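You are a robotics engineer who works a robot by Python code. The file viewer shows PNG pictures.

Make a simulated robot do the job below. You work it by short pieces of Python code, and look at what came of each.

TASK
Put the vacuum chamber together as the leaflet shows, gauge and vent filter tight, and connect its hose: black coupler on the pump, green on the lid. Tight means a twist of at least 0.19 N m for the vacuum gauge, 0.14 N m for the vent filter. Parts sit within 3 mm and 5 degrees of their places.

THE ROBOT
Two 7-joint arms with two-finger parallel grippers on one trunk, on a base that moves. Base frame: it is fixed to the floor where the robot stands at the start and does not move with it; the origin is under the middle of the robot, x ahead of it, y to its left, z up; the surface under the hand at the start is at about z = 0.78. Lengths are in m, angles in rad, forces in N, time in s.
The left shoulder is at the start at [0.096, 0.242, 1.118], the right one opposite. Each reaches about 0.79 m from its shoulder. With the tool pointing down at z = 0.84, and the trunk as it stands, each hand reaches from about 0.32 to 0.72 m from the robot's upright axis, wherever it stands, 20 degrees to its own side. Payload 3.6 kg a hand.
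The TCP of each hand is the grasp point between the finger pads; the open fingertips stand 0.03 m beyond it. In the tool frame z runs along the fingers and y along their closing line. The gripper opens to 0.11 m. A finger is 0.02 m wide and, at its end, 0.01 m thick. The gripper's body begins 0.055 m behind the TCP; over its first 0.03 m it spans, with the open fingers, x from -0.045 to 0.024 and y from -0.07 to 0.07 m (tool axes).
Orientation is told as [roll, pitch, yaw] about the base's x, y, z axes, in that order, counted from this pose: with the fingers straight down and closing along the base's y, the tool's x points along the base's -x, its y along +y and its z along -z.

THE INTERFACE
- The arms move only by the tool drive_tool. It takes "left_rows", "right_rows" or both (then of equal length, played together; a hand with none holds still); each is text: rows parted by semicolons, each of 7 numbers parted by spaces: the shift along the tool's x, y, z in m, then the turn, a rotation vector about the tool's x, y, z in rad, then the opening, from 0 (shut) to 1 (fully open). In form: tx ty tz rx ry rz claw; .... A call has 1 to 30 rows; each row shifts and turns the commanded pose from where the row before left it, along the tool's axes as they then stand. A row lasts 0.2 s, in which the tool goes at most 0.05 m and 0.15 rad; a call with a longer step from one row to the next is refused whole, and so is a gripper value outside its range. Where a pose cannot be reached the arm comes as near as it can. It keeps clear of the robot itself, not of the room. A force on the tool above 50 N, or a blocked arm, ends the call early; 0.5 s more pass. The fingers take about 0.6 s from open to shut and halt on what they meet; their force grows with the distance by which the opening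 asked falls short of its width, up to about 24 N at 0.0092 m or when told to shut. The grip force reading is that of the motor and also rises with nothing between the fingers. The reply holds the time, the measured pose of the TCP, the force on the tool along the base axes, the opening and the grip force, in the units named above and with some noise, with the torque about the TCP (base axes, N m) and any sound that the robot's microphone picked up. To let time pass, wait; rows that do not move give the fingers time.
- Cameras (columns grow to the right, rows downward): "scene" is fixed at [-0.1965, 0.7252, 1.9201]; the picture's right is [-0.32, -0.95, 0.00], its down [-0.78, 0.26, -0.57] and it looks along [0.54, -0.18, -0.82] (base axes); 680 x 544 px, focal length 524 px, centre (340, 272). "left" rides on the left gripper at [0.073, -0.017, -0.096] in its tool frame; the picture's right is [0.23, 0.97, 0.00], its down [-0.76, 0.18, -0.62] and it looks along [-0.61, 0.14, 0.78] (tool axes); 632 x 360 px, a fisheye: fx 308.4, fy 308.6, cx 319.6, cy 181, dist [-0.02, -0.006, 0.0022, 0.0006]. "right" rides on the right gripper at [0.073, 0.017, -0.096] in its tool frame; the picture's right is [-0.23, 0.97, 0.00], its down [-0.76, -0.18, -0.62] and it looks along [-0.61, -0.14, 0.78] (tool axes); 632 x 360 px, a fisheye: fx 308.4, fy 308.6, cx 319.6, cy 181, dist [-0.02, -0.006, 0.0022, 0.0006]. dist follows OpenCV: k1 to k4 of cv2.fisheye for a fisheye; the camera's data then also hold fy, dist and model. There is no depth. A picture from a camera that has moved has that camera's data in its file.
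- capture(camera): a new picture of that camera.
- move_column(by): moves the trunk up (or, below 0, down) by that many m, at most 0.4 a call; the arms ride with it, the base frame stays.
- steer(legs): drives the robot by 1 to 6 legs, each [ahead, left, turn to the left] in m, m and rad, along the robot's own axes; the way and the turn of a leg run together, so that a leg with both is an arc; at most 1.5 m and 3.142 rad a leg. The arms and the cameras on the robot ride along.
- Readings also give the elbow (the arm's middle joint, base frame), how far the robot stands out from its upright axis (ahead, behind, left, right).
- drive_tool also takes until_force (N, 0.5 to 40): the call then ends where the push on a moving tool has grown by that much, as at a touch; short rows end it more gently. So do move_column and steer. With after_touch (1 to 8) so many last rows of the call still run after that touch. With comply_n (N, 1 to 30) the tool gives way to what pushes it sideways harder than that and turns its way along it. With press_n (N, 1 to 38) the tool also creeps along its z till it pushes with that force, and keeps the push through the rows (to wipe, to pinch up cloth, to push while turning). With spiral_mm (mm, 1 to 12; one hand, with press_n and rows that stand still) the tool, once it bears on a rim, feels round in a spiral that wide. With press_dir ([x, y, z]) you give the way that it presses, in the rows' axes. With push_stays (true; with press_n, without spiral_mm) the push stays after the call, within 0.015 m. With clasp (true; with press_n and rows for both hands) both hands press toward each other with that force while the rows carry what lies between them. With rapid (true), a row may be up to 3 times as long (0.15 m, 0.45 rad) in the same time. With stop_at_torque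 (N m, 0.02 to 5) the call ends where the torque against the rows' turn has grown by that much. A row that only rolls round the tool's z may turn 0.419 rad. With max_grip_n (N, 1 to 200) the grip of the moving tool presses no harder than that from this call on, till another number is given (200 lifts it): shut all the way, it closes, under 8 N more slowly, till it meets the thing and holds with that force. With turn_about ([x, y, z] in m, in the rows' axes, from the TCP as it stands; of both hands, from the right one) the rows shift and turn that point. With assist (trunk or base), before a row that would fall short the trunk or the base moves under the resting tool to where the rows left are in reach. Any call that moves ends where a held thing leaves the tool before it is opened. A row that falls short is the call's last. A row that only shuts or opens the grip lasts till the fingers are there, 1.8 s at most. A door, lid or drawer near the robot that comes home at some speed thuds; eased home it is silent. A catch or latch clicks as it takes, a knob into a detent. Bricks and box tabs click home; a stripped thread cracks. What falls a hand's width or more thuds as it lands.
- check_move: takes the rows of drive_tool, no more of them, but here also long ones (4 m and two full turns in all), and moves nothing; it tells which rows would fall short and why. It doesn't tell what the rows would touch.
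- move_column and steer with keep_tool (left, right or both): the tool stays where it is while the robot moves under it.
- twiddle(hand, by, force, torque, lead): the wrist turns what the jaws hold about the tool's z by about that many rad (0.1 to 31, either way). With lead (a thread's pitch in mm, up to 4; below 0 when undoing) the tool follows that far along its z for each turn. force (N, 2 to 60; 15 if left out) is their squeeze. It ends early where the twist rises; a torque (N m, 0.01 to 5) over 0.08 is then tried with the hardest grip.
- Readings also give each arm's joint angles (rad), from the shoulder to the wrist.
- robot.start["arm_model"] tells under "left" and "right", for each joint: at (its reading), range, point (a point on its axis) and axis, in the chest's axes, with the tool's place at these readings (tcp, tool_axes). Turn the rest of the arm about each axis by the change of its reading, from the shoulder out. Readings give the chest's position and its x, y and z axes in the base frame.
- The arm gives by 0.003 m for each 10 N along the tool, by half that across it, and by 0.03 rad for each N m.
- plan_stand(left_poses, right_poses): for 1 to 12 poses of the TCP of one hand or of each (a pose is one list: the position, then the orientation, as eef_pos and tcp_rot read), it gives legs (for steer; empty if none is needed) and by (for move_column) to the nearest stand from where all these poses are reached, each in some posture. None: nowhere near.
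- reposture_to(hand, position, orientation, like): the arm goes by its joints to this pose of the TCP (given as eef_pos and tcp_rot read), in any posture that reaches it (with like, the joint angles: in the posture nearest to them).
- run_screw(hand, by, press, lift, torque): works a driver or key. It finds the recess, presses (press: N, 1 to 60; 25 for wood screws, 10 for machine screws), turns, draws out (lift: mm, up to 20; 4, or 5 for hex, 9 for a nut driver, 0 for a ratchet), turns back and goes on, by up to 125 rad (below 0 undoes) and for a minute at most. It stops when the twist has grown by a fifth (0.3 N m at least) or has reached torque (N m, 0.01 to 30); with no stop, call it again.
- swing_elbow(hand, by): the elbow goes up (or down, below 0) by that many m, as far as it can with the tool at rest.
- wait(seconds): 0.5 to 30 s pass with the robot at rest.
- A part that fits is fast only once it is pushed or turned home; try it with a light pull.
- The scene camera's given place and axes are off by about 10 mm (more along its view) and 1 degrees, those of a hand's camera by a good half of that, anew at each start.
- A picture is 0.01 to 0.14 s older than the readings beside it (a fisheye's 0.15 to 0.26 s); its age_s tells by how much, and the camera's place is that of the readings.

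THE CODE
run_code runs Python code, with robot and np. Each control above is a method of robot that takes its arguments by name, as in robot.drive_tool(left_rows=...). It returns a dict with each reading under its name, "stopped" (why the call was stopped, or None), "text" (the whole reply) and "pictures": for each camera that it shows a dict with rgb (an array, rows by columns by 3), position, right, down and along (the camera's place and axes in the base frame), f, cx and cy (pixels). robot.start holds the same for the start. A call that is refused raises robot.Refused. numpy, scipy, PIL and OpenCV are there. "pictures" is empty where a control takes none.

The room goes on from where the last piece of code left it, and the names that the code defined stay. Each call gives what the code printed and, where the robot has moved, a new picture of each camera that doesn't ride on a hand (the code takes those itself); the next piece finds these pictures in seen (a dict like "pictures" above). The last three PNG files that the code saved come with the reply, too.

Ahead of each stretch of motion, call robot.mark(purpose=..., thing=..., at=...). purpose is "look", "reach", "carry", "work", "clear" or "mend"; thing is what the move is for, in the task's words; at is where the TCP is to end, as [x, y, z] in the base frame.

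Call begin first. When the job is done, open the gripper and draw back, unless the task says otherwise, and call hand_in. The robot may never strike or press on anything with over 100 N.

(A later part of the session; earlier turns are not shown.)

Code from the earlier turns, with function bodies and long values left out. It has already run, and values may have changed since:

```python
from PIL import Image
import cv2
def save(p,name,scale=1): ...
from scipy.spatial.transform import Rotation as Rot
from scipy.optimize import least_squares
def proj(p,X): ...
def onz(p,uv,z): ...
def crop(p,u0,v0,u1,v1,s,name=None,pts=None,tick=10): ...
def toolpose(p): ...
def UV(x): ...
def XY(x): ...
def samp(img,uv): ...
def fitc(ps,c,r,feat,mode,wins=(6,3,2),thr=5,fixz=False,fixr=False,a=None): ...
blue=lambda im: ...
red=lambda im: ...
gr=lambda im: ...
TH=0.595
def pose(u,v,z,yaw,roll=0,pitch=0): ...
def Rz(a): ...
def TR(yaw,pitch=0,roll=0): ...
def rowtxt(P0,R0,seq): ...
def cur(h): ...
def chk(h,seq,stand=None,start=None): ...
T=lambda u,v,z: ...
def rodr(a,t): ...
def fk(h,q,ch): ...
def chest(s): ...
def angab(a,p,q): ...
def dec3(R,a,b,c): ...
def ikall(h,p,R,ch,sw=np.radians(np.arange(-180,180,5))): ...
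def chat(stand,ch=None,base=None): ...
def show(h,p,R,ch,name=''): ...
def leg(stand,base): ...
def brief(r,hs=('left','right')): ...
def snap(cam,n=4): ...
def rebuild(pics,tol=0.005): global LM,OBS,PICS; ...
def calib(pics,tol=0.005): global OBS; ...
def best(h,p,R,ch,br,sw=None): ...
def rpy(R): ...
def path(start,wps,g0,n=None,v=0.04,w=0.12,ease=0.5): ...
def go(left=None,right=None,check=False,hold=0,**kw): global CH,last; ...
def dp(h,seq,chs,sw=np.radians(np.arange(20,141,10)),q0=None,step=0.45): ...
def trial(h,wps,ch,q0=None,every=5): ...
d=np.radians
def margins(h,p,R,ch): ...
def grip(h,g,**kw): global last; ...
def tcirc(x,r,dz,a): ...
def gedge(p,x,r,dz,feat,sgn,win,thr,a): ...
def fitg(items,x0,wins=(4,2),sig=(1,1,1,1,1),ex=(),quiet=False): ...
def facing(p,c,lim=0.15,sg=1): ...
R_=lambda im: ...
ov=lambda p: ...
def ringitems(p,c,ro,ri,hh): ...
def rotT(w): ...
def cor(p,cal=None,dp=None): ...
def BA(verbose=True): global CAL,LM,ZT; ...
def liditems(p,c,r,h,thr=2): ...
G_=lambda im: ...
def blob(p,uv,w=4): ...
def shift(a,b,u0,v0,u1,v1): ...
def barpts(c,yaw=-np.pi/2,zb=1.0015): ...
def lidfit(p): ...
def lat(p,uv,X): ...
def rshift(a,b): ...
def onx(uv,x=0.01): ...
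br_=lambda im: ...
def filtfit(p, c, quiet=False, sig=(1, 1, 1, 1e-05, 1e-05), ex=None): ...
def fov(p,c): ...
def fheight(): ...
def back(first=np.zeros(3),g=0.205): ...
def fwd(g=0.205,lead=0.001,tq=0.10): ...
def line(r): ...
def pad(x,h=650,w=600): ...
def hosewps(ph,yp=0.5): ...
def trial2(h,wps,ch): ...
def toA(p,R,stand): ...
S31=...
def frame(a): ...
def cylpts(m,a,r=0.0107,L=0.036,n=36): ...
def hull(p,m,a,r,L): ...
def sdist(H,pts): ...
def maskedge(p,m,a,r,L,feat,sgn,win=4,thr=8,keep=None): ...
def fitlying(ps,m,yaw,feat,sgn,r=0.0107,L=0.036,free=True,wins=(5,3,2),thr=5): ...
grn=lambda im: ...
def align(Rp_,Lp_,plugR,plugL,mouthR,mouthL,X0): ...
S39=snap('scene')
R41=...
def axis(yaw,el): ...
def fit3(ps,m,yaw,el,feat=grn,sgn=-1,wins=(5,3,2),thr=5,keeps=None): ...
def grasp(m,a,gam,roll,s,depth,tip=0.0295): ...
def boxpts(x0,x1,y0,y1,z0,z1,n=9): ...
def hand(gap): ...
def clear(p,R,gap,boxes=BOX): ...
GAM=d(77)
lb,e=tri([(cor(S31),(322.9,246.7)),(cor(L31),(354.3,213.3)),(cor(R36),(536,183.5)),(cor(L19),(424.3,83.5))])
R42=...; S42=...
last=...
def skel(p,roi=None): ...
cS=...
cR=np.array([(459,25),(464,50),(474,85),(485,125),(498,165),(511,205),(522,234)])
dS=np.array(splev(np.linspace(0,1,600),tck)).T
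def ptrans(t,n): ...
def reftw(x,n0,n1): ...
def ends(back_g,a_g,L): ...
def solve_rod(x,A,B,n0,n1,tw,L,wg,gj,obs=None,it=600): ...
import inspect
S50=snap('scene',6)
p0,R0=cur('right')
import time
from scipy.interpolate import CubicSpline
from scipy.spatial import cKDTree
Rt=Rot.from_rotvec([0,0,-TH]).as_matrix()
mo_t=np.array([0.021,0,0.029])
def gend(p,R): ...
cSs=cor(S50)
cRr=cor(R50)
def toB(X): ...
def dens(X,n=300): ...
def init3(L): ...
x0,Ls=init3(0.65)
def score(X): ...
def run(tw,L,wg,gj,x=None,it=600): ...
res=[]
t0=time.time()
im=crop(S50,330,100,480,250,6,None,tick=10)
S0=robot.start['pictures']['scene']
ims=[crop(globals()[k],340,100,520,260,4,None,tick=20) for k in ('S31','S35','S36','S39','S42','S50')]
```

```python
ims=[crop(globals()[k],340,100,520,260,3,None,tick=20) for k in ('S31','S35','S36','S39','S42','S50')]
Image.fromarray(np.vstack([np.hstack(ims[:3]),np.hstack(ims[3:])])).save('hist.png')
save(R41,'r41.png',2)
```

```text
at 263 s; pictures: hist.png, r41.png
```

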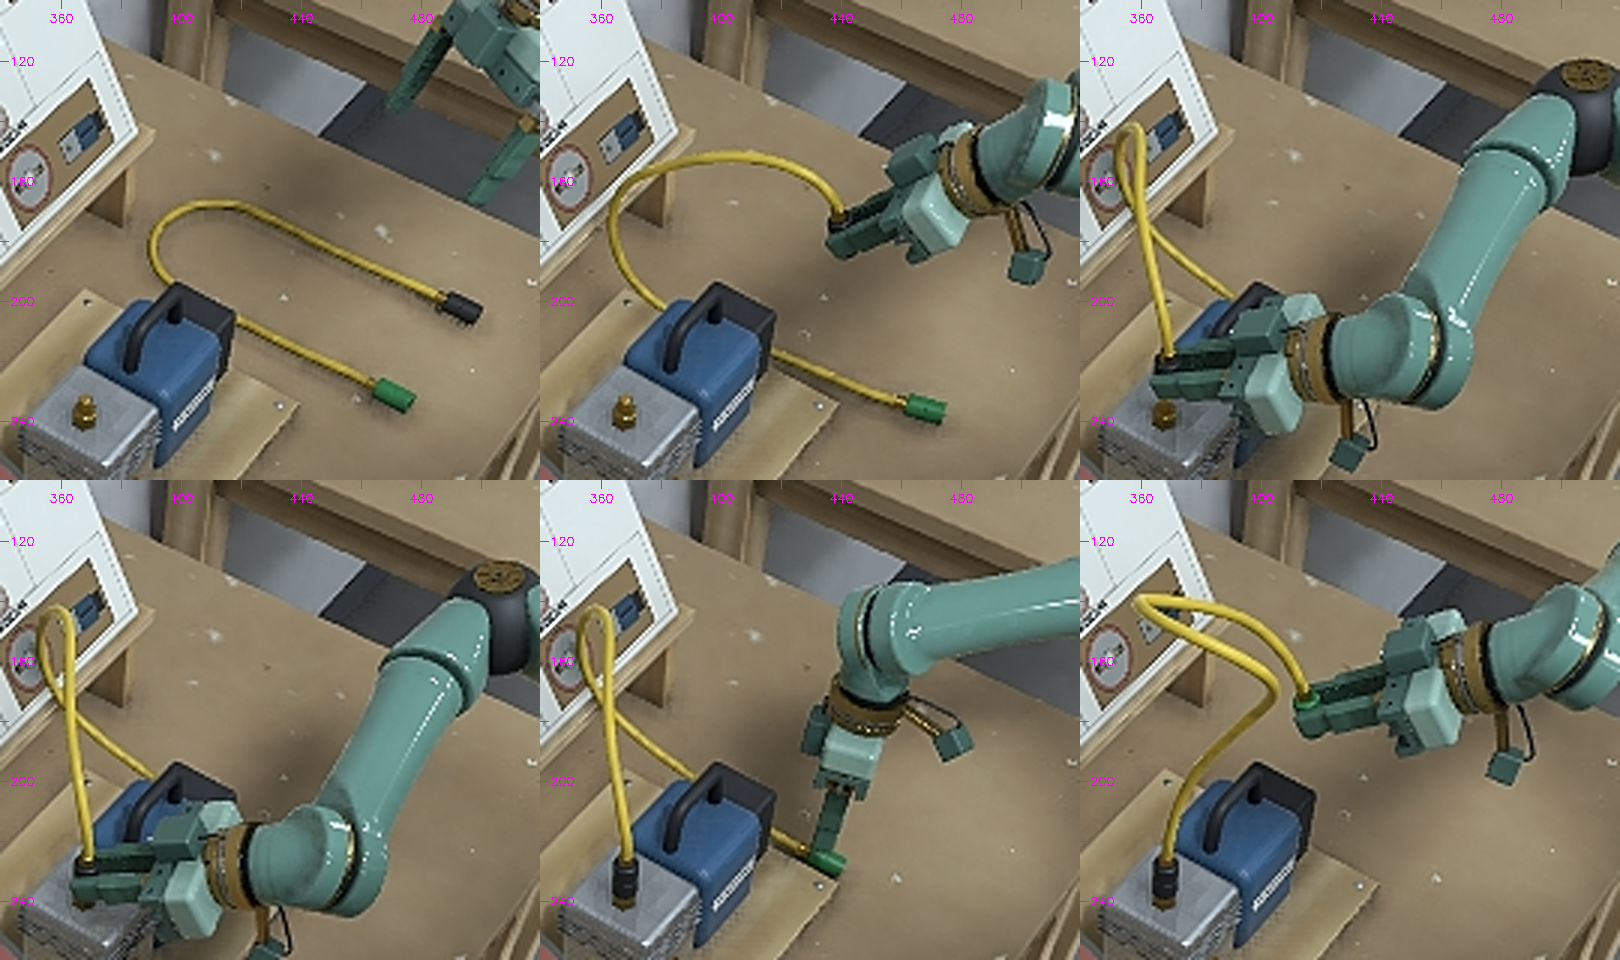

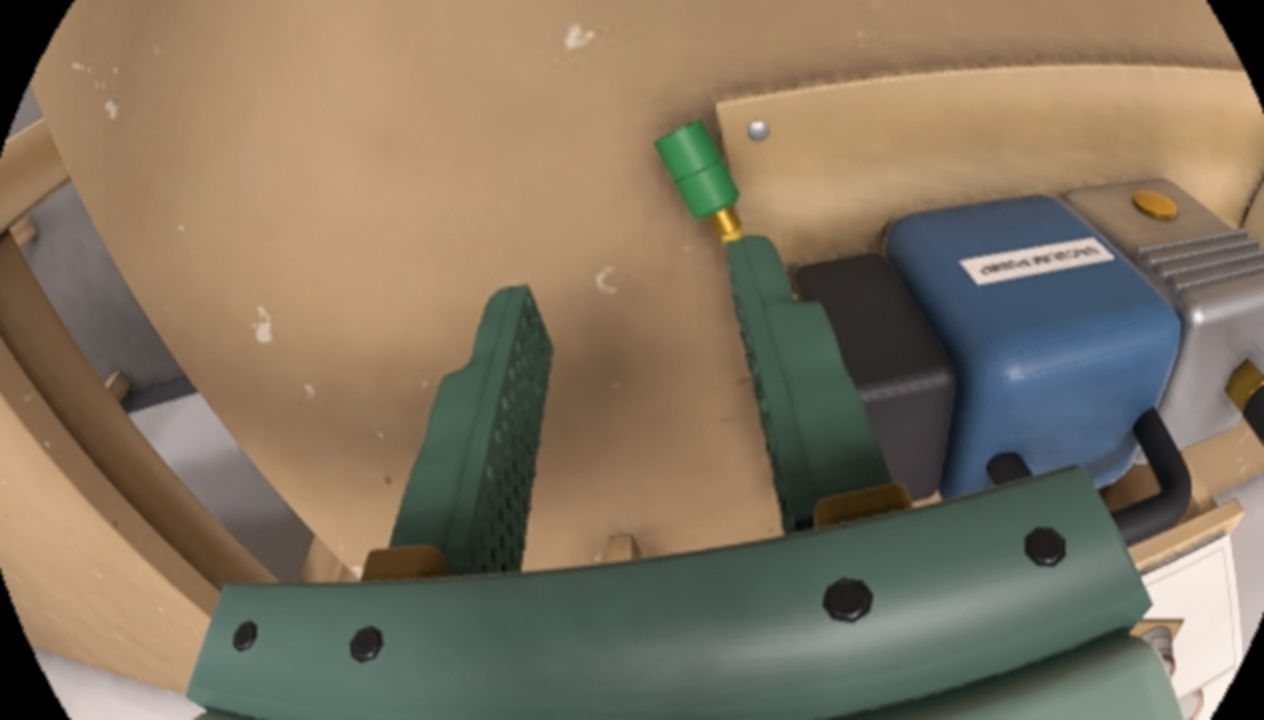

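```python
pu=np.array([(485.5,199),(470,192),(450,182.5),(430,173),(419,168.5),(409,167.5),(399,169.5),(392.5,175),(390.5,182),(393,189.5),(398,194),(418.5,206.3),(440,216.5),(463,227)])
q31=cor(S31); U=np.array([UV(onz(q31,x,0.786).ravel()) for x in pu]); print(U.round(3))
s=np.r_[0,np.cumsum(np.linalg.norm(np.diff(U,axis=0),axis=1))]; print(s.round(3))
crop(S31,380,155,510,245,8,'u.png',pts=pu)
```

```text
[[ 0.546 -0.404  0.786]
 [ 0.597 -0.401  0.786]
 [ 0.666 -0.4    0.786]
 [ 0.737 -0.399  0.786]
 [ 0.775 -0.395  0.786]
 [ 0.802 -0.38   0.786]
 [ 0.823 -0.353  0.786]
 [ 0.826 -0.321  0.786]
 [ 0.814 -0.292  0.786]
 [ 0.79  -0.27   0.786]
 [ 0.767 -0.263  0.786]
 [ 0.691 -0.258  0.786]
 [ 0.619 -0.261  0.786]
 [ 0.546 -0.266  0.786]]
[0.    0.051 0.12  0.191 0.229 0.261 0.294 0.327 0.358 0.391 0.414 0.491
 0.562 0.636]
at 263 s; pictures: u.png
```

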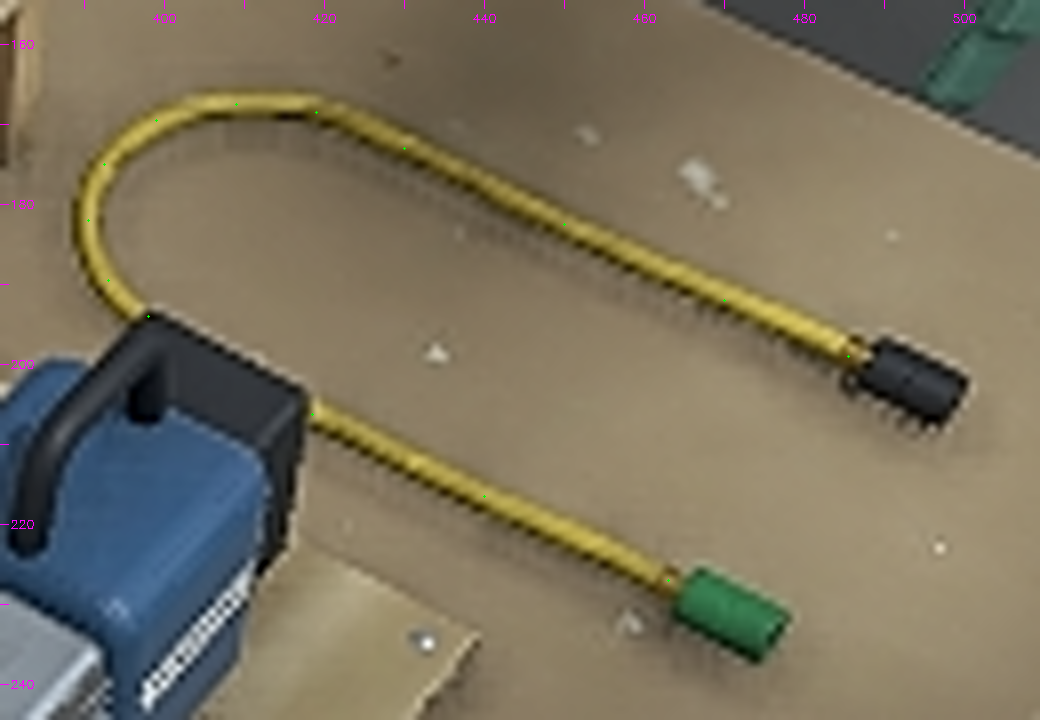

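```python
NN=32; LL=0.64; l_=LL/NN
sj=np.arange(NN+1)*l_
def nat(r=0.069):
    a0=(LL-np.pi*r)/2; cum=lambda s:np.clip((s-a0)/r,0,np.pi)
    t=np.zeros((NN+1,3)); t[:,2]=cum(sj+l_/2)-cum(sj-l_/2); return t
th0=nat()
XA=np.array([0.6903,0.0164,0.9143+0.035+0.004])
RA=np.array([[0,0,1.],[-0.25,0.968,0],[-0.968,-0.25,0]]).T
def skew(v):
    S=np.zeros(v.shape[:-1]+(3,3)); S[...,0,1]=-v[...,2];S[...,0,2]=v[...,1];S[...,1,0]=v[...,2];S[...,1,2]=-v[...,0];S[...,2,0]=-v[...,1];S[...,2,1]=v[...,0]; return S
def fk(th):
    E=Rot.from_rotvec(th).as_matrix(); Rs=np.empty_like(E); R=RA
    for i in range(len(E)): R=R@E[i]; Rs[i]=R
    X=np.vstack([XA,XA+np.cumsum(Rs[:-1,:,0]*l_,0)]); return X,Rs
II,JJ=np.triu_indices(2*NN+1,8)
def rodsolve(th,XB,RB,wg,gj,obs=None,it=200,selfc=True,tol=2e-4,cn=1.0):
    k=np.tile(np.array([gj,1,1.])/l_,(NN+1,1)); k[[0,-1]]*=2; k=k.ravel(); th=th.copy(); info={}
    for n in range(it):
        X,Rs=fk(th); S=skew(th); a=np.linalg.norm(th,axis=1)[:,None,None]+1e-9
        Jr=np.eye(3)-(1-np.cos(a))/a**2*S+(a-np.sin(a))/a**3*S@S; W=Rs@Jr   # world omega per dtheta
        M=np.zeros((2*NN+1,3)); M[::2]=X; M[1::2]=(X[1:]+X[:-1])/2
        def Jp(m):
            J=-skew(M[m]-X)@W; J[np.arange(NN+1)*2>=m]=0; return J.transpose(1,0,2).reshape(3,-1)
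        rows=[Jp(2*NN)*3000,W.transpose(1,0,2).reshape(3,-1)*100]; rs=[(X[-1]-XB)*3000,Rot.from_matrix(Rs[-1]@RB.T).as_rotvec()*100]
        info={'self':0,'obs':0}
        if selfc:
            D=M[II]-M[JJ]; ds=np.linalg.norm(D,axis=1)
            for c in np.where(ds<0.014)[0]:
                rows.append(((D[c]/ds[c])@(Jp(II[c])-Jp(JJ[c])))[None]*600); rs.append([(ds[c]-0.014)*600]); info['self']=1
        if obs is not None:
            dd,nn=obs(M[:-4])
            for c in np.where(dd<0.006)[0]:
                rows.append((nn[c]@Jp(c))[None]*600); rs.append([(dd[c]-0.006)*600]); info['obs']=1
        J=np.vstack(rows); r=np.concatenate(rs)
        cs=np.cumsum(X[::-1],0)[::-1]-X*(NN+1-np.arange(NN+1))[:,None]
        gg=np.einsum('nij,ni->nj',W,np.cross(cs,[0,0,wg*l_])).ravel()
        g=k*(th-th0*cn).ravel()+gg+J.T@r; H=np.diag(k*1.5)+J.T@J
        dth=-np.linalg.solve(H,g).reshape(-1,3); mv=np.abs(np.cumsum(np.einsum('nij,nj->ni',W,dth),0)).max()
        th+=dth*min(1,0.06/mv)
        if mv<tol: break
    info['n']=n; info['E']=0.5*(k*((th-th0*cn).ravel())**2).sum(); info['tw']=th[:,0].sum(); return th,fk(th)[0],info
def gframe(p,R,rho):
    bg,a,y=gend(p,R); a=a/np.linalg.norm(a); e2=-(y-(y@a)*a); e2/=np.linalg.norm(e2)
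    return bg-a*0.004,np.array([a,e2,np.cross(a,e2)]).T@Rot.from_rotvec([rho,0,0]).as_matrix()
def fromshape(P,RB,turns=0):
    s=np.r_[0,np.cumsum(np.linalg.norm(np.diff(P,axis=0),axis=1))]; X=CubicSpline(s,P)(np.linspace(0,s[-1],NN+1)); t=np.diff(X,axis=0); t/=np.linalg.norm(t,axis=1)[:,None]; t=np.vstack([t,RB[:,0]])
    Rs=[]; R=RA
    for ti in t:
        c=np.cross(R[:,0],ti); R=Rot.from_rotvec(c/(np.linalg.norm(c)+1e-12)*np.arctan2(np.linalg.norm(c),R[:,0]@ti)).as_matrix()@R; Rs.append(R)
    tw=Rot.from_matrix(Rs[-1].T@RB).as_rotvec()[0]+2*np.pi*turns
    Rs=[RA]+[R@Rot.from_rotvec([tw*(i+.5)/(NN+.5),0,0]).as_matrix() for i,R in enumerate(Rs)]
    return np.array([Rot.from_matrix(Rs[i].T@Rs[i+1]).as_rotvec() for i in range(NN+1)]),tw
def score2(X):
    D=dens(X); e1=cKDTree(proj(cSs,toB(D))).query(np.array(cS))[0]; e2=cKDTree(dS).query(proj(cSs,toB(dens(X[1:-1],30))))[0]; e3=cKDTree(proj(cRr,toB(D))).query(np.array(cR))[0]
    return np.r_[e1,e2*0.7,e3*0.5]
t0=time.time(); res=[]
for rho in np.arange(-3,3.1,1):
  for turns in (-1,0,1):
    XB,RB=gframe(p0,R0,rho); th,tw=fromshape(x0,RB,turns)
    if abs(tw)>8: continue
    th,X,inf=rodsolve(th,XB,RB,100,0.8); e=score2(X); res.append((np.sqrt((e**2).mean()),rho,turns,tw,th,X)); print(rho,turns,round(tw,2),round(res[-1][0],2),inf,round(time.time()-t0,1))
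```

```text
-3.0 0 -2.09 3.25 {'self': 0, 'obs': 0, 'n': 34, 'E': np.float64(9.697928306789791), 'tw': np.float64(-1.399502941618354)} 0.0
-3.0 1 4.19 18.17 {'self': 0, 'obs': 0, 'n': 51, 'E': np.float64(8.672489099496318), 'tw': np.float64(0.7191731451128602)} 0.1
-2.0 -1 -7.37 11.83 {'self': 1, 'obs': 0, 'n': 71, 'E': np.float64(22.96904599301226), 'tw': np.float64(-3.143592841674014)} 0.1
-2.0 0 -1.09 5.21 {'self': 0, 'obs': 0, 'n': 45, 'E': np.float64(12.584531636928965), 'tw': np.float64(-0.9227244390636622)} 0.2
-2.0 1 5.19 17.89 {'self': 0, 'obs': 0, 'n': 50, 'E': np.float64(6.862396698899584), 'tw': np.float64(1.1306300198104717)} 0.2
-1.0 -1 -6.37 9.82 {'self': 1, 'obs': 0, 'n': 199, 'E': np.float64(17.065107897207227), 'tw': np.float64(-2.283000545133941)} 0.3
-1.0 0 -0.09 7.69 {'self': 0, 'obs': 0, 'n': 59, 'E': np.float64(17.616175745622886), 'tw': np.float64(-0.44949556243418615)} 0.3
-1.0 1 6.19 16.99 {'self': 0, 'obs': 0, 'n': 51, 'E': np.float64(7.063838544086546), 'tw': np.float64(1.5278407167895853)} 0.4
0.0 -1 -5.37 9.95 {'self': 1, 'obs': 0, 'n': 54, 'E': np.float64(13.632660372488234), 'tw': np.float64(-1.4613395143269647)} 0.4
0.0 0 0.91 10.4 {'self': 0, 'obs': 0, 'n': 73, 'E': np.float64(24.745690825410364), 'tw': np.float64(0.04233382274812089)} 0.4
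0.0 1 7.19 15.01 {'self': 0, 'obs': 0, 'n': 61, 'E': np.float64(9.199890835900254), 'tw': np.float64(1.8620176375476531)} 0.5
1.0 -1 -4.37 5.54 {'self': 0, 'obs': 0, 'n': 39, 'E': np.float64(11.177823560738489), 'tw': np.float64(-2.189044159224144)} 0.5
1.0 0 1.91 16.41 {'self': 0, 'obs': 0, 'n': 72, 'E': np.float64(20.530143417108132), 'tw': np.float64(-0.3415291452603349)} 0.5
2.0 -1 -3.37 2.0 {'self': 0, 'obs': 0, 'n': 32, 'E': np.float64(9.180693312447584), 'tw': np.float64(-1.991536995180286)} 0.6
2.0 0 2.91 17.59 {'self': 0, 'obs': 0, 'n': 60, 'E': np.float64(13.992980278306263), 'tw': np.float64(0.1513311527688604)} 0.6
3.0 0 -2.37 2.77 {'self': 0, 'obs': 0, 'n': 33, 'E': np.float64(9.275539530810251), 'tw': np.float64(-1.5350117271672328)} 0.6
3.0 1 3.91 18.13 {'self': 0, 'obs': 0, 'n': 52, 'E': np.float64(9.554790556528655), 'tw': np.float64(0.5989159795568189)} 0.7
at 263 s; pictures: none, as the robot has not moved
```

```python
best=min(res,key=lambda r:r[0]); thb=best[4]
def f(y):
    XB,RB=gframe(p0,R0,y[0]); th,X,inf=rodsolve(thb,XB,RB,y[1]*100,y[2],tol=1e-6,it=300,cn=y[3]); f.th=th; f.X=X; return np.r_[score2(X),(y[3]-1)*10]
s=least_squares(f,[2.2,1,0.8,1],diff_step=1e-2,bounds=([0,0,0.2,0.3],[4,10,3,1.2])); e=f(s.x); print(s.x,np.sqrt((e**2).mean())); PAR=s.x; thb=f.th; print(f.X[::2].round(3))
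im=crop(S50,330,100,480,250,6,None,tick=10)
for u,v in proj(cSs,toB(dens(f.X,120))): cv2.circle(im,(int((u-330+.5)*6),int((v-100+.5)*6)),2,(255,0,0),-1)
Image.fromarray(im).save('fit.png')
```

```text
[2.22294779 0.65325136 0.71477367 1.09311131] 0.7508343342236617
[[ 6.900e-01  1.600e-02  9.530e-01]
 [ 6.880e-01  1.500e-02  9.930e-01]
 [ 6.800e-01  1.100e-02  1.032e+00]
 [ 6.680e-01  7.000e-03  1.070e+00]
 [ 6.530e-01  3.000e-03  1.107e+00]
 [ 6.340e-01  1.000e-03  1.142e+00]
 [ 6.180e-01  6.000e-03  1.178e+00]
 [ 6.220e-01  2.600e-02  1.212e+00]
 [ 6.490e-01  4.400e-02  1.233e+00]
 [ 6.890e-01  4.600e-02  1.234e+00]
 [ 7.180e-01  2.500e-02  1.218e+00]
 [ 7.200e-01 -7.000e-03  1.195e+00]
 [ 7.120e-01 -3.900e-02  1.172e+00]
 [ 6.990e-01 -6.900e-02  1.148e+00]
 [ 6.850e-01 -9.400e-02  1.121e+00]
 [ 6.690e-01 -1.130e-01  1.090e+00]
 [ 6.550e-01 -1.230e-01  1.054e+00]]
at 263 s; pictures: fit.png
```

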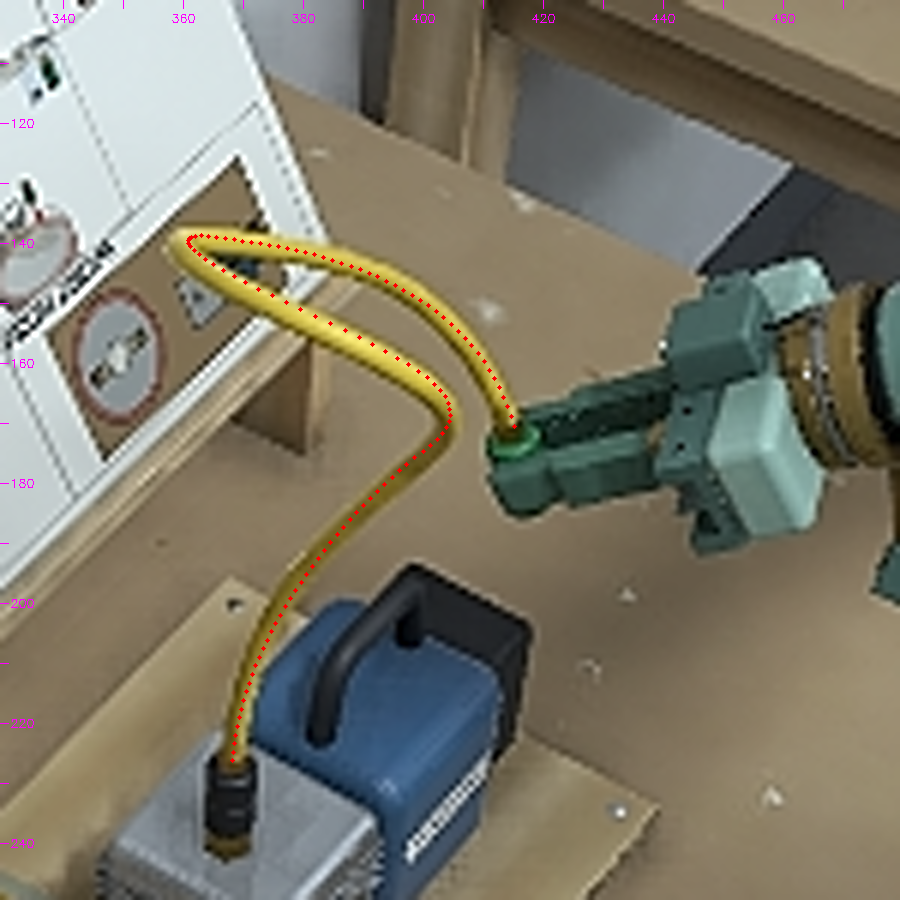

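```python
from scipy.spatial.transform import Slerp
HB=np.array([[-.01,.01,-.026,.026,-.055,0.0],[-.045,.024,-.058,.058,-.085,-.055],[-.05,.045,-.062,.062,-.15,-.085],[-.05,.05,-.05,.05,-.32,-.15],[.04,.10,-.005,.04,-.15,-.08]])
def handobs(p,R):
    pt=Rt@p; Rr=Rt@R
    def o(M):
        Q=(M-pt)@Rr; c=(HB[:,0::2]+HB[:,1::2])/2; h=(HB[:,1::2]-HB[:,0::2])/2-0.008
        D=Q[:,None]-c; E=np.abs(D)-h; Pp=np.maximum(E,0); dd=np.linalg.norm(Pp,axis=2)+np.minimum(E.max(2),0)-0.008
        k=dd.argmin(1); i=np.arange(len(M)); n=Pp[i,k]*np.sign(D[i,k]); ins=np.linalg.norm(n,axis=1)<1e-9
        n[ins]=np.eye(3)[E[i,k][ins].argmax(1)]*np.sign(D[i,k][ins]); n/=np.linalg.norm(n,axis=1)[:,None]
        return dd[i,k],n@Rr.T
    return o
def simpath(W,th,verbose=True,rho=None):
    out=[]; rho=PAR[0] if rho is None else rho
    for (pa,Ra_),(pb,Rb_) in zip(W[:-1],W[1:]):
        n=int(max(np.linalg.norm(pb-pa)/0.004,Rot.from_matrix(Rb_@Ra_.T).magnitude()/0.025))+1; sl=Slerp([0,1],Rot.from_matrix([Ra_,Rb_])); mind=9; sc=0
        for t in np.linspace(0,1,n+1)[1:]:
            p=pa+(pb-pa)*t; R=sl(t).as_matrix(); XB,RB=gframe(p,R,rho); o=handobs(p,R)
            th,X,inf=rodsolve(th,XB,RB,PAR[1]*100,PAR[2],obs=o,it=25,cn=PAR[3]); mind=min(mind,o(X[:-3])[0].min()); sc|=inf['self']
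        out.append((p,R,X))
        if verbose: print(np.round(UV(pb),3),'E',round(inf['E'],1),'tw',round(inf['tw'],2),'self',sc,'min dist to hand mm',round(mind*1000-4.5,1))
    return th,out
def hov(R,dz=0.014): return lb+np.array([0,0,dz])-R@mo_t
def draw(out,name):
    im=np.full((800,400*len(out),3),255,np.uint8)
    for k,(p,R,X) in enumerate(out):
        for row,fn in enumerate([lambda P:np.c_[200-(P[:,1]-0.05)*800,380-(P[:,2]-0.9)*800],lambda P:np.c_[200-(P[:,1]-0.05)*800,600-(P[:,0]-0.69)*800]]):
            if p is not None:
              for B in HB:
                C=np.array([[x,y,z] for x in B[:2] for y in B[2:4] for z in B[4:]]); C=(p+C@R.T)@Rt.T; cv2.polylines(im,[cv2.convexHull((fn(C)+[400*k,0]).astype(np.int32))],True,(0,150,120),1)
            D=dens(X,200); dep=-D[:,0] if row==0 else D[:,2]; q_=fn(D)+[400*k,0]
            for i in np.argsort(dep):
                c=(dep[i]-dep.min())/(np.ptp(dep)+1e-9); cv2.circle(im,tuple(q_[i].astype(int).tolist()),4,(int(80+175*c),int(60+140*c),0),-1)
            g=fn(np.array([[0.709,0.231,1.045],[0.7096,0.1719,1.016],[0.69,0.016,0.95]]))+[400*k,0]
            for gg,r_ in zip(g,(21,4,8)): cv2.circle(im,tuple(gg.astype(int).tolist()),r_,(0,0,0),1)
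    Image.fromarray(im).resize((int(im.shape[1]*0.7),560)).save(name)
Rf=TR(0.8,-GAM)
print('front'); Wf=[(p0,R0),(T(0.58,-0.03,1.05),TR(0.5,-d(70))),(T(0.59,0.06,1.06),TR(0.7,-d(75))),(hov(Rf)+XY([-0.02,-0.02,0.012]),Rf),(hov(Rf),Rf),(hov(Rf,-0.016),Rf)]
thf,of=simpath(Wf,thb); draw(of,'front.png')
Rk=TR(d(100),-GAM)
print('back'); Wk=[(p0,R0),(T(0.72,-0.09,1.07),TR(d(60),-d(70))),(T(0.755,0.02,1.075),TR(d(88),-GAM)),(hov(Rk)+XY([0.015,-0.03,0.012]),Rk),(hov(Rk),Rk),(hov(Rk,-0.016),Rk)]
thk,ok=simpath(Wk,thb); draw(ok,'back.png')
for yw in (80,90,100,105):
    R_=TR(d(yw),-GAM); W=[(T(0.72,-0.09,1.07),TR(d(60),-d(70)),0),(T(0.755,0.02,1.075),TR(d(min(yw,88)),-GAM),0),(hov(R_)+XY([0.015,-0.03,0.012]),R_,0),(hov(R_,-0.016),R_,0)]
    print(yw); go(right=W,check=True)
```

```text
front
[ 0.58 -0.03  1.05] E 12.2 tw -2.21 self 0 min dist to hand mm 64.7
[0.59 0.06 1.06] E 20.7 tw -2.77 self 1 min dist to hand mm 64.0
[0.673 0.135 1.069] E 32.7 tw -4.54 self 1 min dist to hand mm 42.7
[0.693 0.155 1.057] E 34.3 tw -4.92 self 1 min dist to hand mm 32.9
[0.693 0.155 1.027] E 31.3 tw -4.9 self 1 min dist to hand mm 28.3
back
[ 0.72 -0.09  1.07] E 7.7 tw -1.74 self 0 min dist to hand mm 64.2
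[0.755 0.02  1.075] E 5.9 tw -0.72 self 0 min dist to hand mm 25.3
[0.729 0.119 1.069] E 4.0 tw -0.27 self 0 min dist to hand mm 1.4
[0.714 0.149 1.057] E 4.1 tw -0.32 self 0 min dist to hand mm 1.3
[0.714 0.149 1.027] E 5.0 tw -0.42 self 0 min dist to hand mm 0.7
80
16 rows: every row is in reach
90
17 rows: every row is in reach
100
17 rows: every row is in reach
105
17 rows: right hand would fall short: row 15 (row 15: the arm is stretched; short by 0.006 m and 0.017 rad; the last pose is in reach with the trunk moved by -0.15 m; with assist the robot looks for a place from which the rows are in reach)
at 263 s; pictures: scene, front.png, back.png
```

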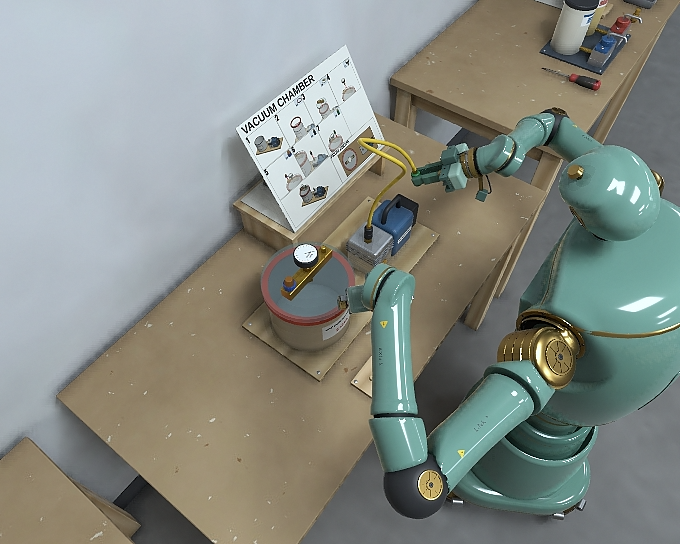

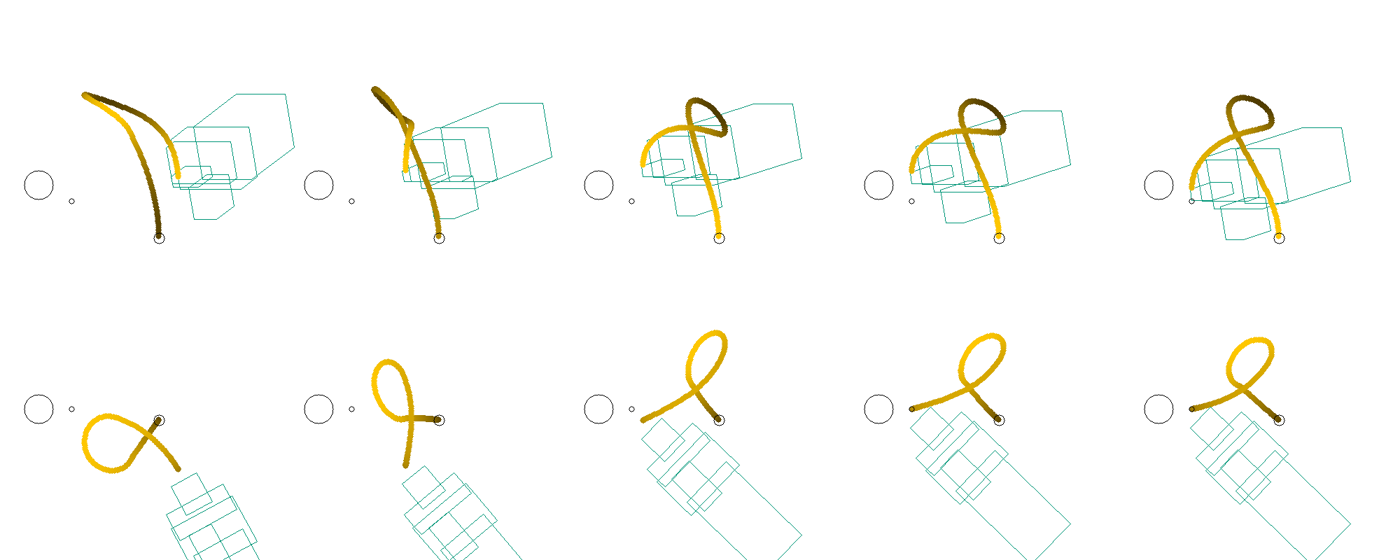

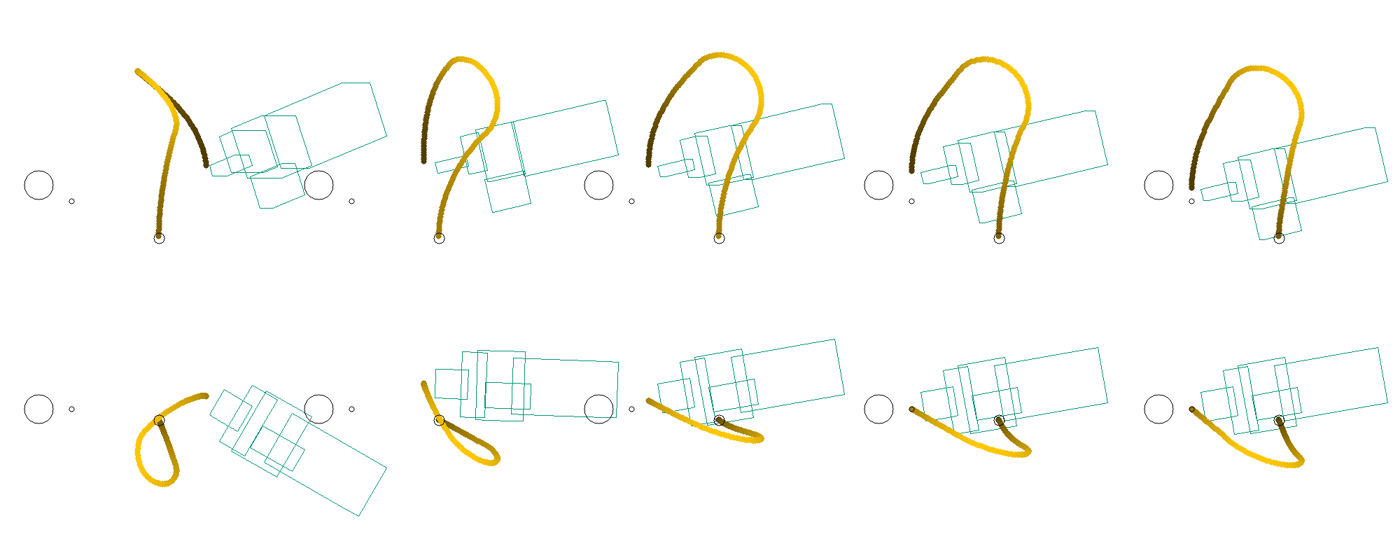

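```python
def ovl(pic,p,R,box,s,HBs=HB):
    u0,v0,u1,v1=box; im=crop(pic,u0,v0,u1,v1,s,None,tick=10); q=cor(pic)
    for B in HBs:
        C=np.array([[x,y,z] for x in B[:2] for y in B[2:4] for z in B[4:]]); uv=(proj(q,p+C@R.T)-[u0,v0]+.5)*s
        for i in range(8):
            for j in range(i):
                if bin(i^j).count('1')==1: cv2.line(im,tuple(uv[i].astype(int).tolist()),tuple(uv[j].astype(int).tolist()),(255,0,0),1)
    c=(proj(q,p+R@np.array([0.073,0.017,-0.096]))[0]-[u0,v0]+.5)*s; cv2.circle(im,tuple(c.astype(int).tolist()),5,(255,255,0),-1)
    return im
a_=ovl(S50,p0,R0,(400,120,530,220),7); b_=ovl(S42,*toolpose(R42),(400,140,530,240),7)
Image.fromarray(np.hstack([a_,b_])).save('hand.png')
a_=crop(S50,400,120,530,220,7); b_=crop(S39,350,180,480,280,7)
Image.fromarray(np.hstack([a_,b_])).save('hand2.png')
```

```text
at 263 s; pictures: hand.png, hand2.png
```

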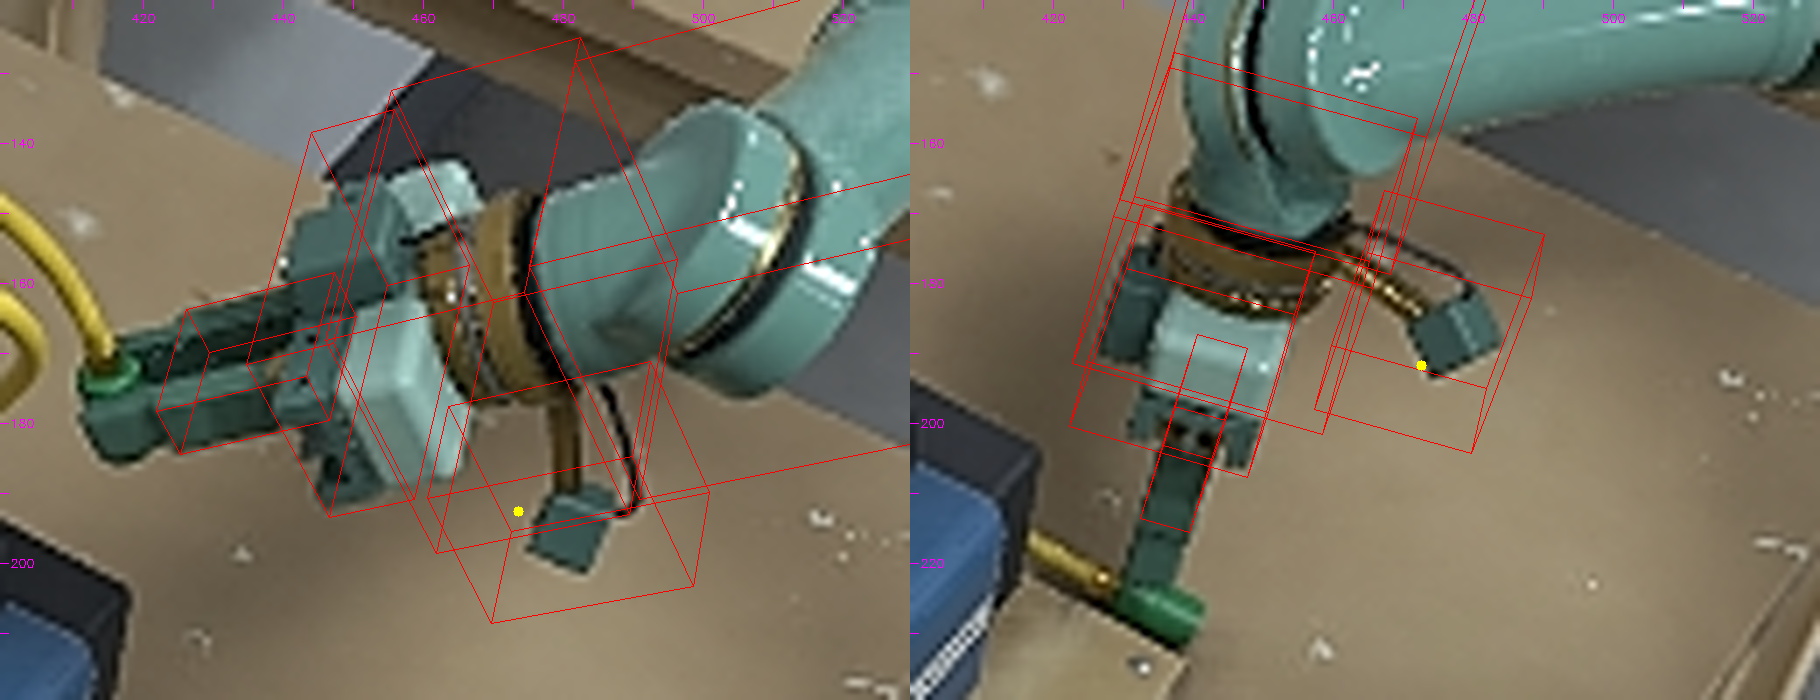

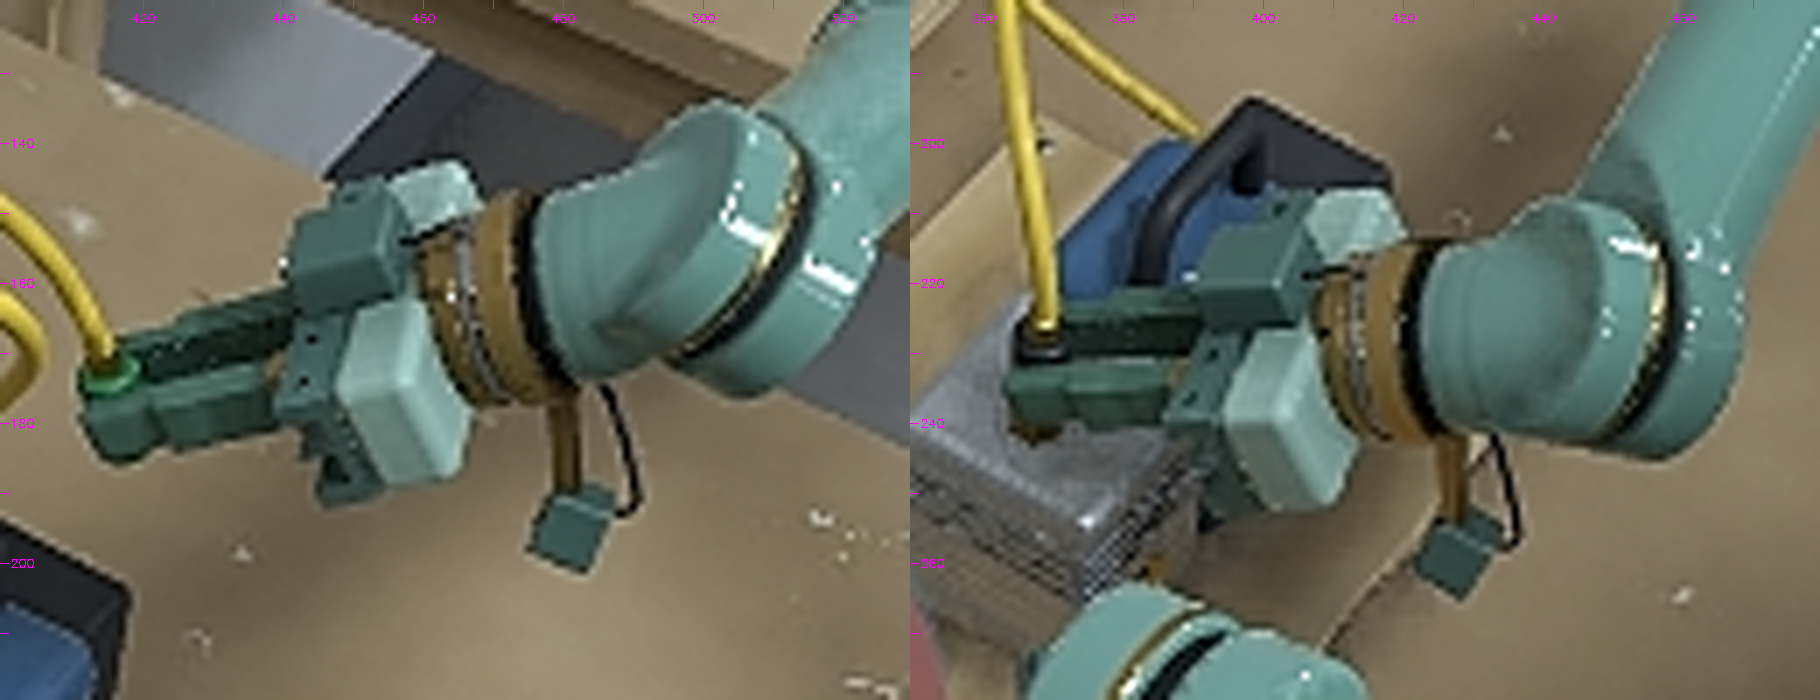

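```python
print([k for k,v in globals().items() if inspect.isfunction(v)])
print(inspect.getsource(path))
HB=np.array([[-.01,.01,-.026,.026,-.055,0.0],[-.025,.024,-.056,.056,-.10,-.055],[-.045,-.02,-.02,.02,-.095,-.06],[-.033,.033,-.033,.033,-.15,-.10],[-.045,.045,-.045,.045,-.27,-.15],[.066,.098,.004,.034,-.124,-.092],[.03,.08,.003,.022,-.135,-.11]])
Rk=TR(d(99),-GAM)
Wk=[(p0,R0),(T(0.715,-0.085,1.068),TR(d(55),-d(68))),(T(0.757,0.0,1.078),TR(d(78),-d(75))),(T(0.755,0.08,1.078),TR(d(88),-GAM)),(T(0.731,0.13,1.07),TR(d(96),-GAM)),(hov(Rk),Rk),(hov(Rk,-0.016),Rk)]
thk,ok=simpath(Wk,thb); draw(ok[1:],'back.png')
go(right=[(p,R,0) for p,R in Wk[1:]],check=True)
print(last['text'][:1500])
```

```text
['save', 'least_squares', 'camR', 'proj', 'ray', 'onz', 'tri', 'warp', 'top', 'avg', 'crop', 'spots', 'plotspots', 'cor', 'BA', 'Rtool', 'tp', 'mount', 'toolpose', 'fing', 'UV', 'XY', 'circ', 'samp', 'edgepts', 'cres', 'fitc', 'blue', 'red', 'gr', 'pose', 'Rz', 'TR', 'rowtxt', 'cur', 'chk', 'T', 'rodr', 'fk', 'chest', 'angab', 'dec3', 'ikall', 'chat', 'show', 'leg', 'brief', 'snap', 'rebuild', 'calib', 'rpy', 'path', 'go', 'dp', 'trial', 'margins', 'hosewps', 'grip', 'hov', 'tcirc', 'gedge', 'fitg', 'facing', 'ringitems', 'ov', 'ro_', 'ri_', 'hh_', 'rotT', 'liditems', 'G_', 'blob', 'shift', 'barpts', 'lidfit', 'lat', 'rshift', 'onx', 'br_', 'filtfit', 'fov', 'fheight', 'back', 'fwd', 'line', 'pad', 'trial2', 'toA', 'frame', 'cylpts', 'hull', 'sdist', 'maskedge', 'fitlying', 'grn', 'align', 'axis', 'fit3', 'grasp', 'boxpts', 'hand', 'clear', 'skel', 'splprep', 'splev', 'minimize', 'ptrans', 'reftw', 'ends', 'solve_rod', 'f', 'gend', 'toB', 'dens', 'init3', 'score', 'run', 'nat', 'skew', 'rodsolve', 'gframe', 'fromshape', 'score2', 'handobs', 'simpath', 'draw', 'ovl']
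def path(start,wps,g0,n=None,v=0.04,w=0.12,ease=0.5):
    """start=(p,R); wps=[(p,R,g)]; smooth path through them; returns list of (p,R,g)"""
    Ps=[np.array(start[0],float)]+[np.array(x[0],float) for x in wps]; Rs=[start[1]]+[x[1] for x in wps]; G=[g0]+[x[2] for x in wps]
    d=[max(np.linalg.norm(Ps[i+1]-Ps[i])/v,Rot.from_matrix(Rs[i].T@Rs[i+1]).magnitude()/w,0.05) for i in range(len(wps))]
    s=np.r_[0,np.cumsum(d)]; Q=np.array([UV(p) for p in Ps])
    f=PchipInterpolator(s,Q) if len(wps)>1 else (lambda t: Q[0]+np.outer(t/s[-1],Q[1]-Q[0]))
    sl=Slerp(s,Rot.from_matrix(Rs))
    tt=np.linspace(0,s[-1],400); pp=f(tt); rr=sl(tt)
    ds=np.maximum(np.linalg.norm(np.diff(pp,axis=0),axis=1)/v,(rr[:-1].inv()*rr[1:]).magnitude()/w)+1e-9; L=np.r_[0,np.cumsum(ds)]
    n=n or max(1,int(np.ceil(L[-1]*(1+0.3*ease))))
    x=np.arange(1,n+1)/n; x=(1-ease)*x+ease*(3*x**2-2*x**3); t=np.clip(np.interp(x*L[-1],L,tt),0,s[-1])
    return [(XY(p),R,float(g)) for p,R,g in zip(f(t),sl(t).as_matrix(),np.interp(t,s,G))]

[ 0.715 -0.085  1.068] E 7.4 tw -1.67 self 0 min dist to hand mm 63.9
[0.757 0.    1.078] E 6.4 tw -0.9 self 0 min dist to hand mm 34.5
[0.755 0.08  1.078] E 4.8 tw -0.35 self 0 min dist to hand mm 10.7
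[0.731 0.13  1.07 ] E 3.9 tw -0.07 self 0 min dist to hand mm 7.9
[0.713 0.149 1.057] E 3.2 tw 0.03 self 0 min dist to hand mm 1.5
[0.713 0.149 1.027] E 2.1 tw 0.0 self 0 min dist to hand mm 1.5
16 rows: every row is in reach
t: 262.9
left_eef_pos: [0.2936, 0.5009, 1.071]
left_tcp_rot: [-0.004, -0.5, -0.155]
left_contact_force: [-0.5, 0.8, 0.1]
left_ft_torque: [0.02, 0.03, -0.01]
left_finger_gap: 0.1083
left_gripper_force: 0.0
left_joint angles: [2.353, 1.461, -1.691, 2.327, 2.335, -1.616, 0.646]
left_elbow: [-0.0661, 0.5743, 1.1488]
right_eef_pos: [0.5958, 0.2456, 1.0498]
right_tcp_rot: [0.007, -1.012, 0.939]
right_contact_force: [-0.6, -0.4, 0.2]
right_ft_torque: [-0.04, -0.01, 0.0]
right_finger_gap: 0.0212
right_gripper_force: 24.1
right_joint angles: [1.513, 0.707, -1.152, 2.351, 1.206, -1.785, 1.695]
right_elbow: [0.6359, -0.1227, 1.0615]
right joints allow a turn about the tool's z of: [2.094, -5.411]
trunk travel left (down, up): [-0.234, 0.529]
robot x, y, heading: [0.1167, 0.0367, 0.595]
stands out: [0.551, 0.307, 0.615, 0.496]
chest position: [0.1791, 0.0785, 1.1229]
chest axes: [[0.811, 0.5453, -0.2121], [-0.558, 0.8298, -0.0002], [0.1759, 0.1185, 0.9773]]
at 263 s; pictures: scene, back.png
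```

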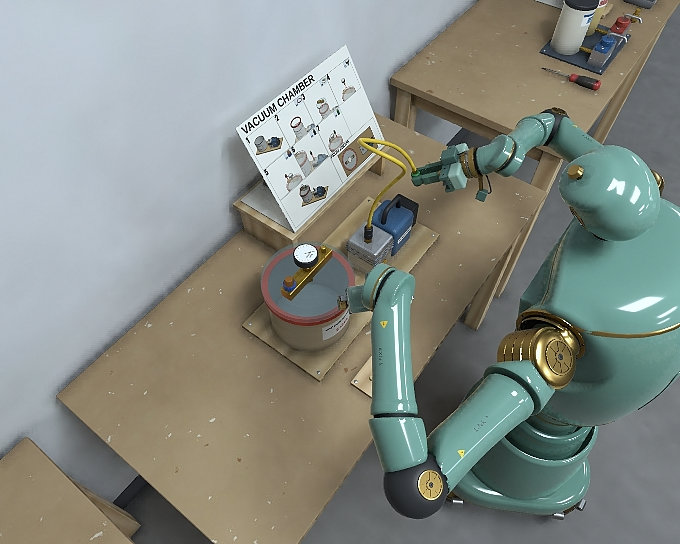

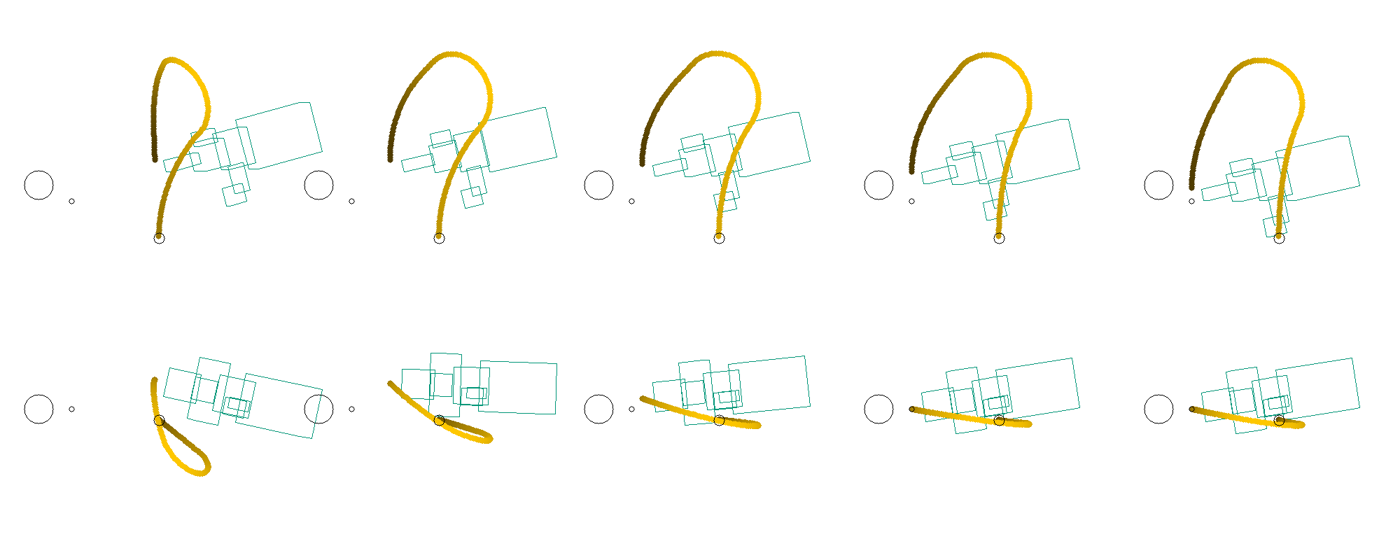

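```python
over={'fk','hov','f','Rt','R0','S0','res','a','s','im','th0','XA','RA','U','pu','bg','n1','x0','e','best','X','th','tw','l_','LL','NN','II','JJ','sj','W','R_','t0','a_','b_','ims','k','p','R','nat','run','score','draw','dens','skew','Rf','of','ok','Wf','Wk','Rk'}
mine={'gend','toB','dens','init3','score','run','nat','skew','rodsolve','gframe','fromshape','score2','handobs','simpath','draw','ovl','fk','hov','f'}
import dis
def gl(c):
    o={i.argval for i in dis.get_instructions(c) if i.opname=='LOAD_GLOBAL'}
    for k in c.co_consts:
        if inspect.iscode(k): o|=gl(k)
    return o
for k_,v_ in list(globals().items()):
    if inspect.isfunction(v_) and k_ not in mine and v_.__globals__ is globals():
        x_=gl(v_.__code__)&over
        if x_: print(k_,x_)
print(robot.start['arm_model']['right'])
```

```text
lidfit {'pu'}
{'at': [2.56773, -0.37909, -1.48754, 1.03044, -1.5769, 2.15548, -2.57541], 'range': [[-1.15192, 2.96706], [-0.40143, 2.56563], [-2.56563, 2.56563], [0.03491, 2.51327], [-2.86234, 2.86234], [-2.86234, 2.86234], [-3.00197, 3.00197]], 'point': [[0.0195, -0.174, 0.0001], [0.0195, -0.242, 0.0001], [0.0667, -0.2074, 0.0732], [0.1689, -0.0996, 0.2359], [0.1881, -0.0136, 0.2755], [0.1935, 0.1792, 0.3097], [0.2051, 0.1792, 0.256]], 'axis': [[0.0001, -1.0, -0.0003], [0.84, 0.0002, -0.5426], [0.5041, 0.3699, 0.7805], [-0.8204, -0.0775, 0.5666], [0.0277, 0.9842, 0.1748], [-0.4764, 0.6305, -0.6129], [0.2098, 0.0014, -0.9778]], 'slides': [False, False, False, False, False, False, False], 'tcp': [0.2334, 0.1794, 0.124], 'tool_axes': [[-0.9601, -0.1891, -0.2063], [-0.1852, 0.982, -0.0383], [0.2098, 0.0014, -0.9778]]}
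at 263 s; pictures: none, as the robot has not moved
```

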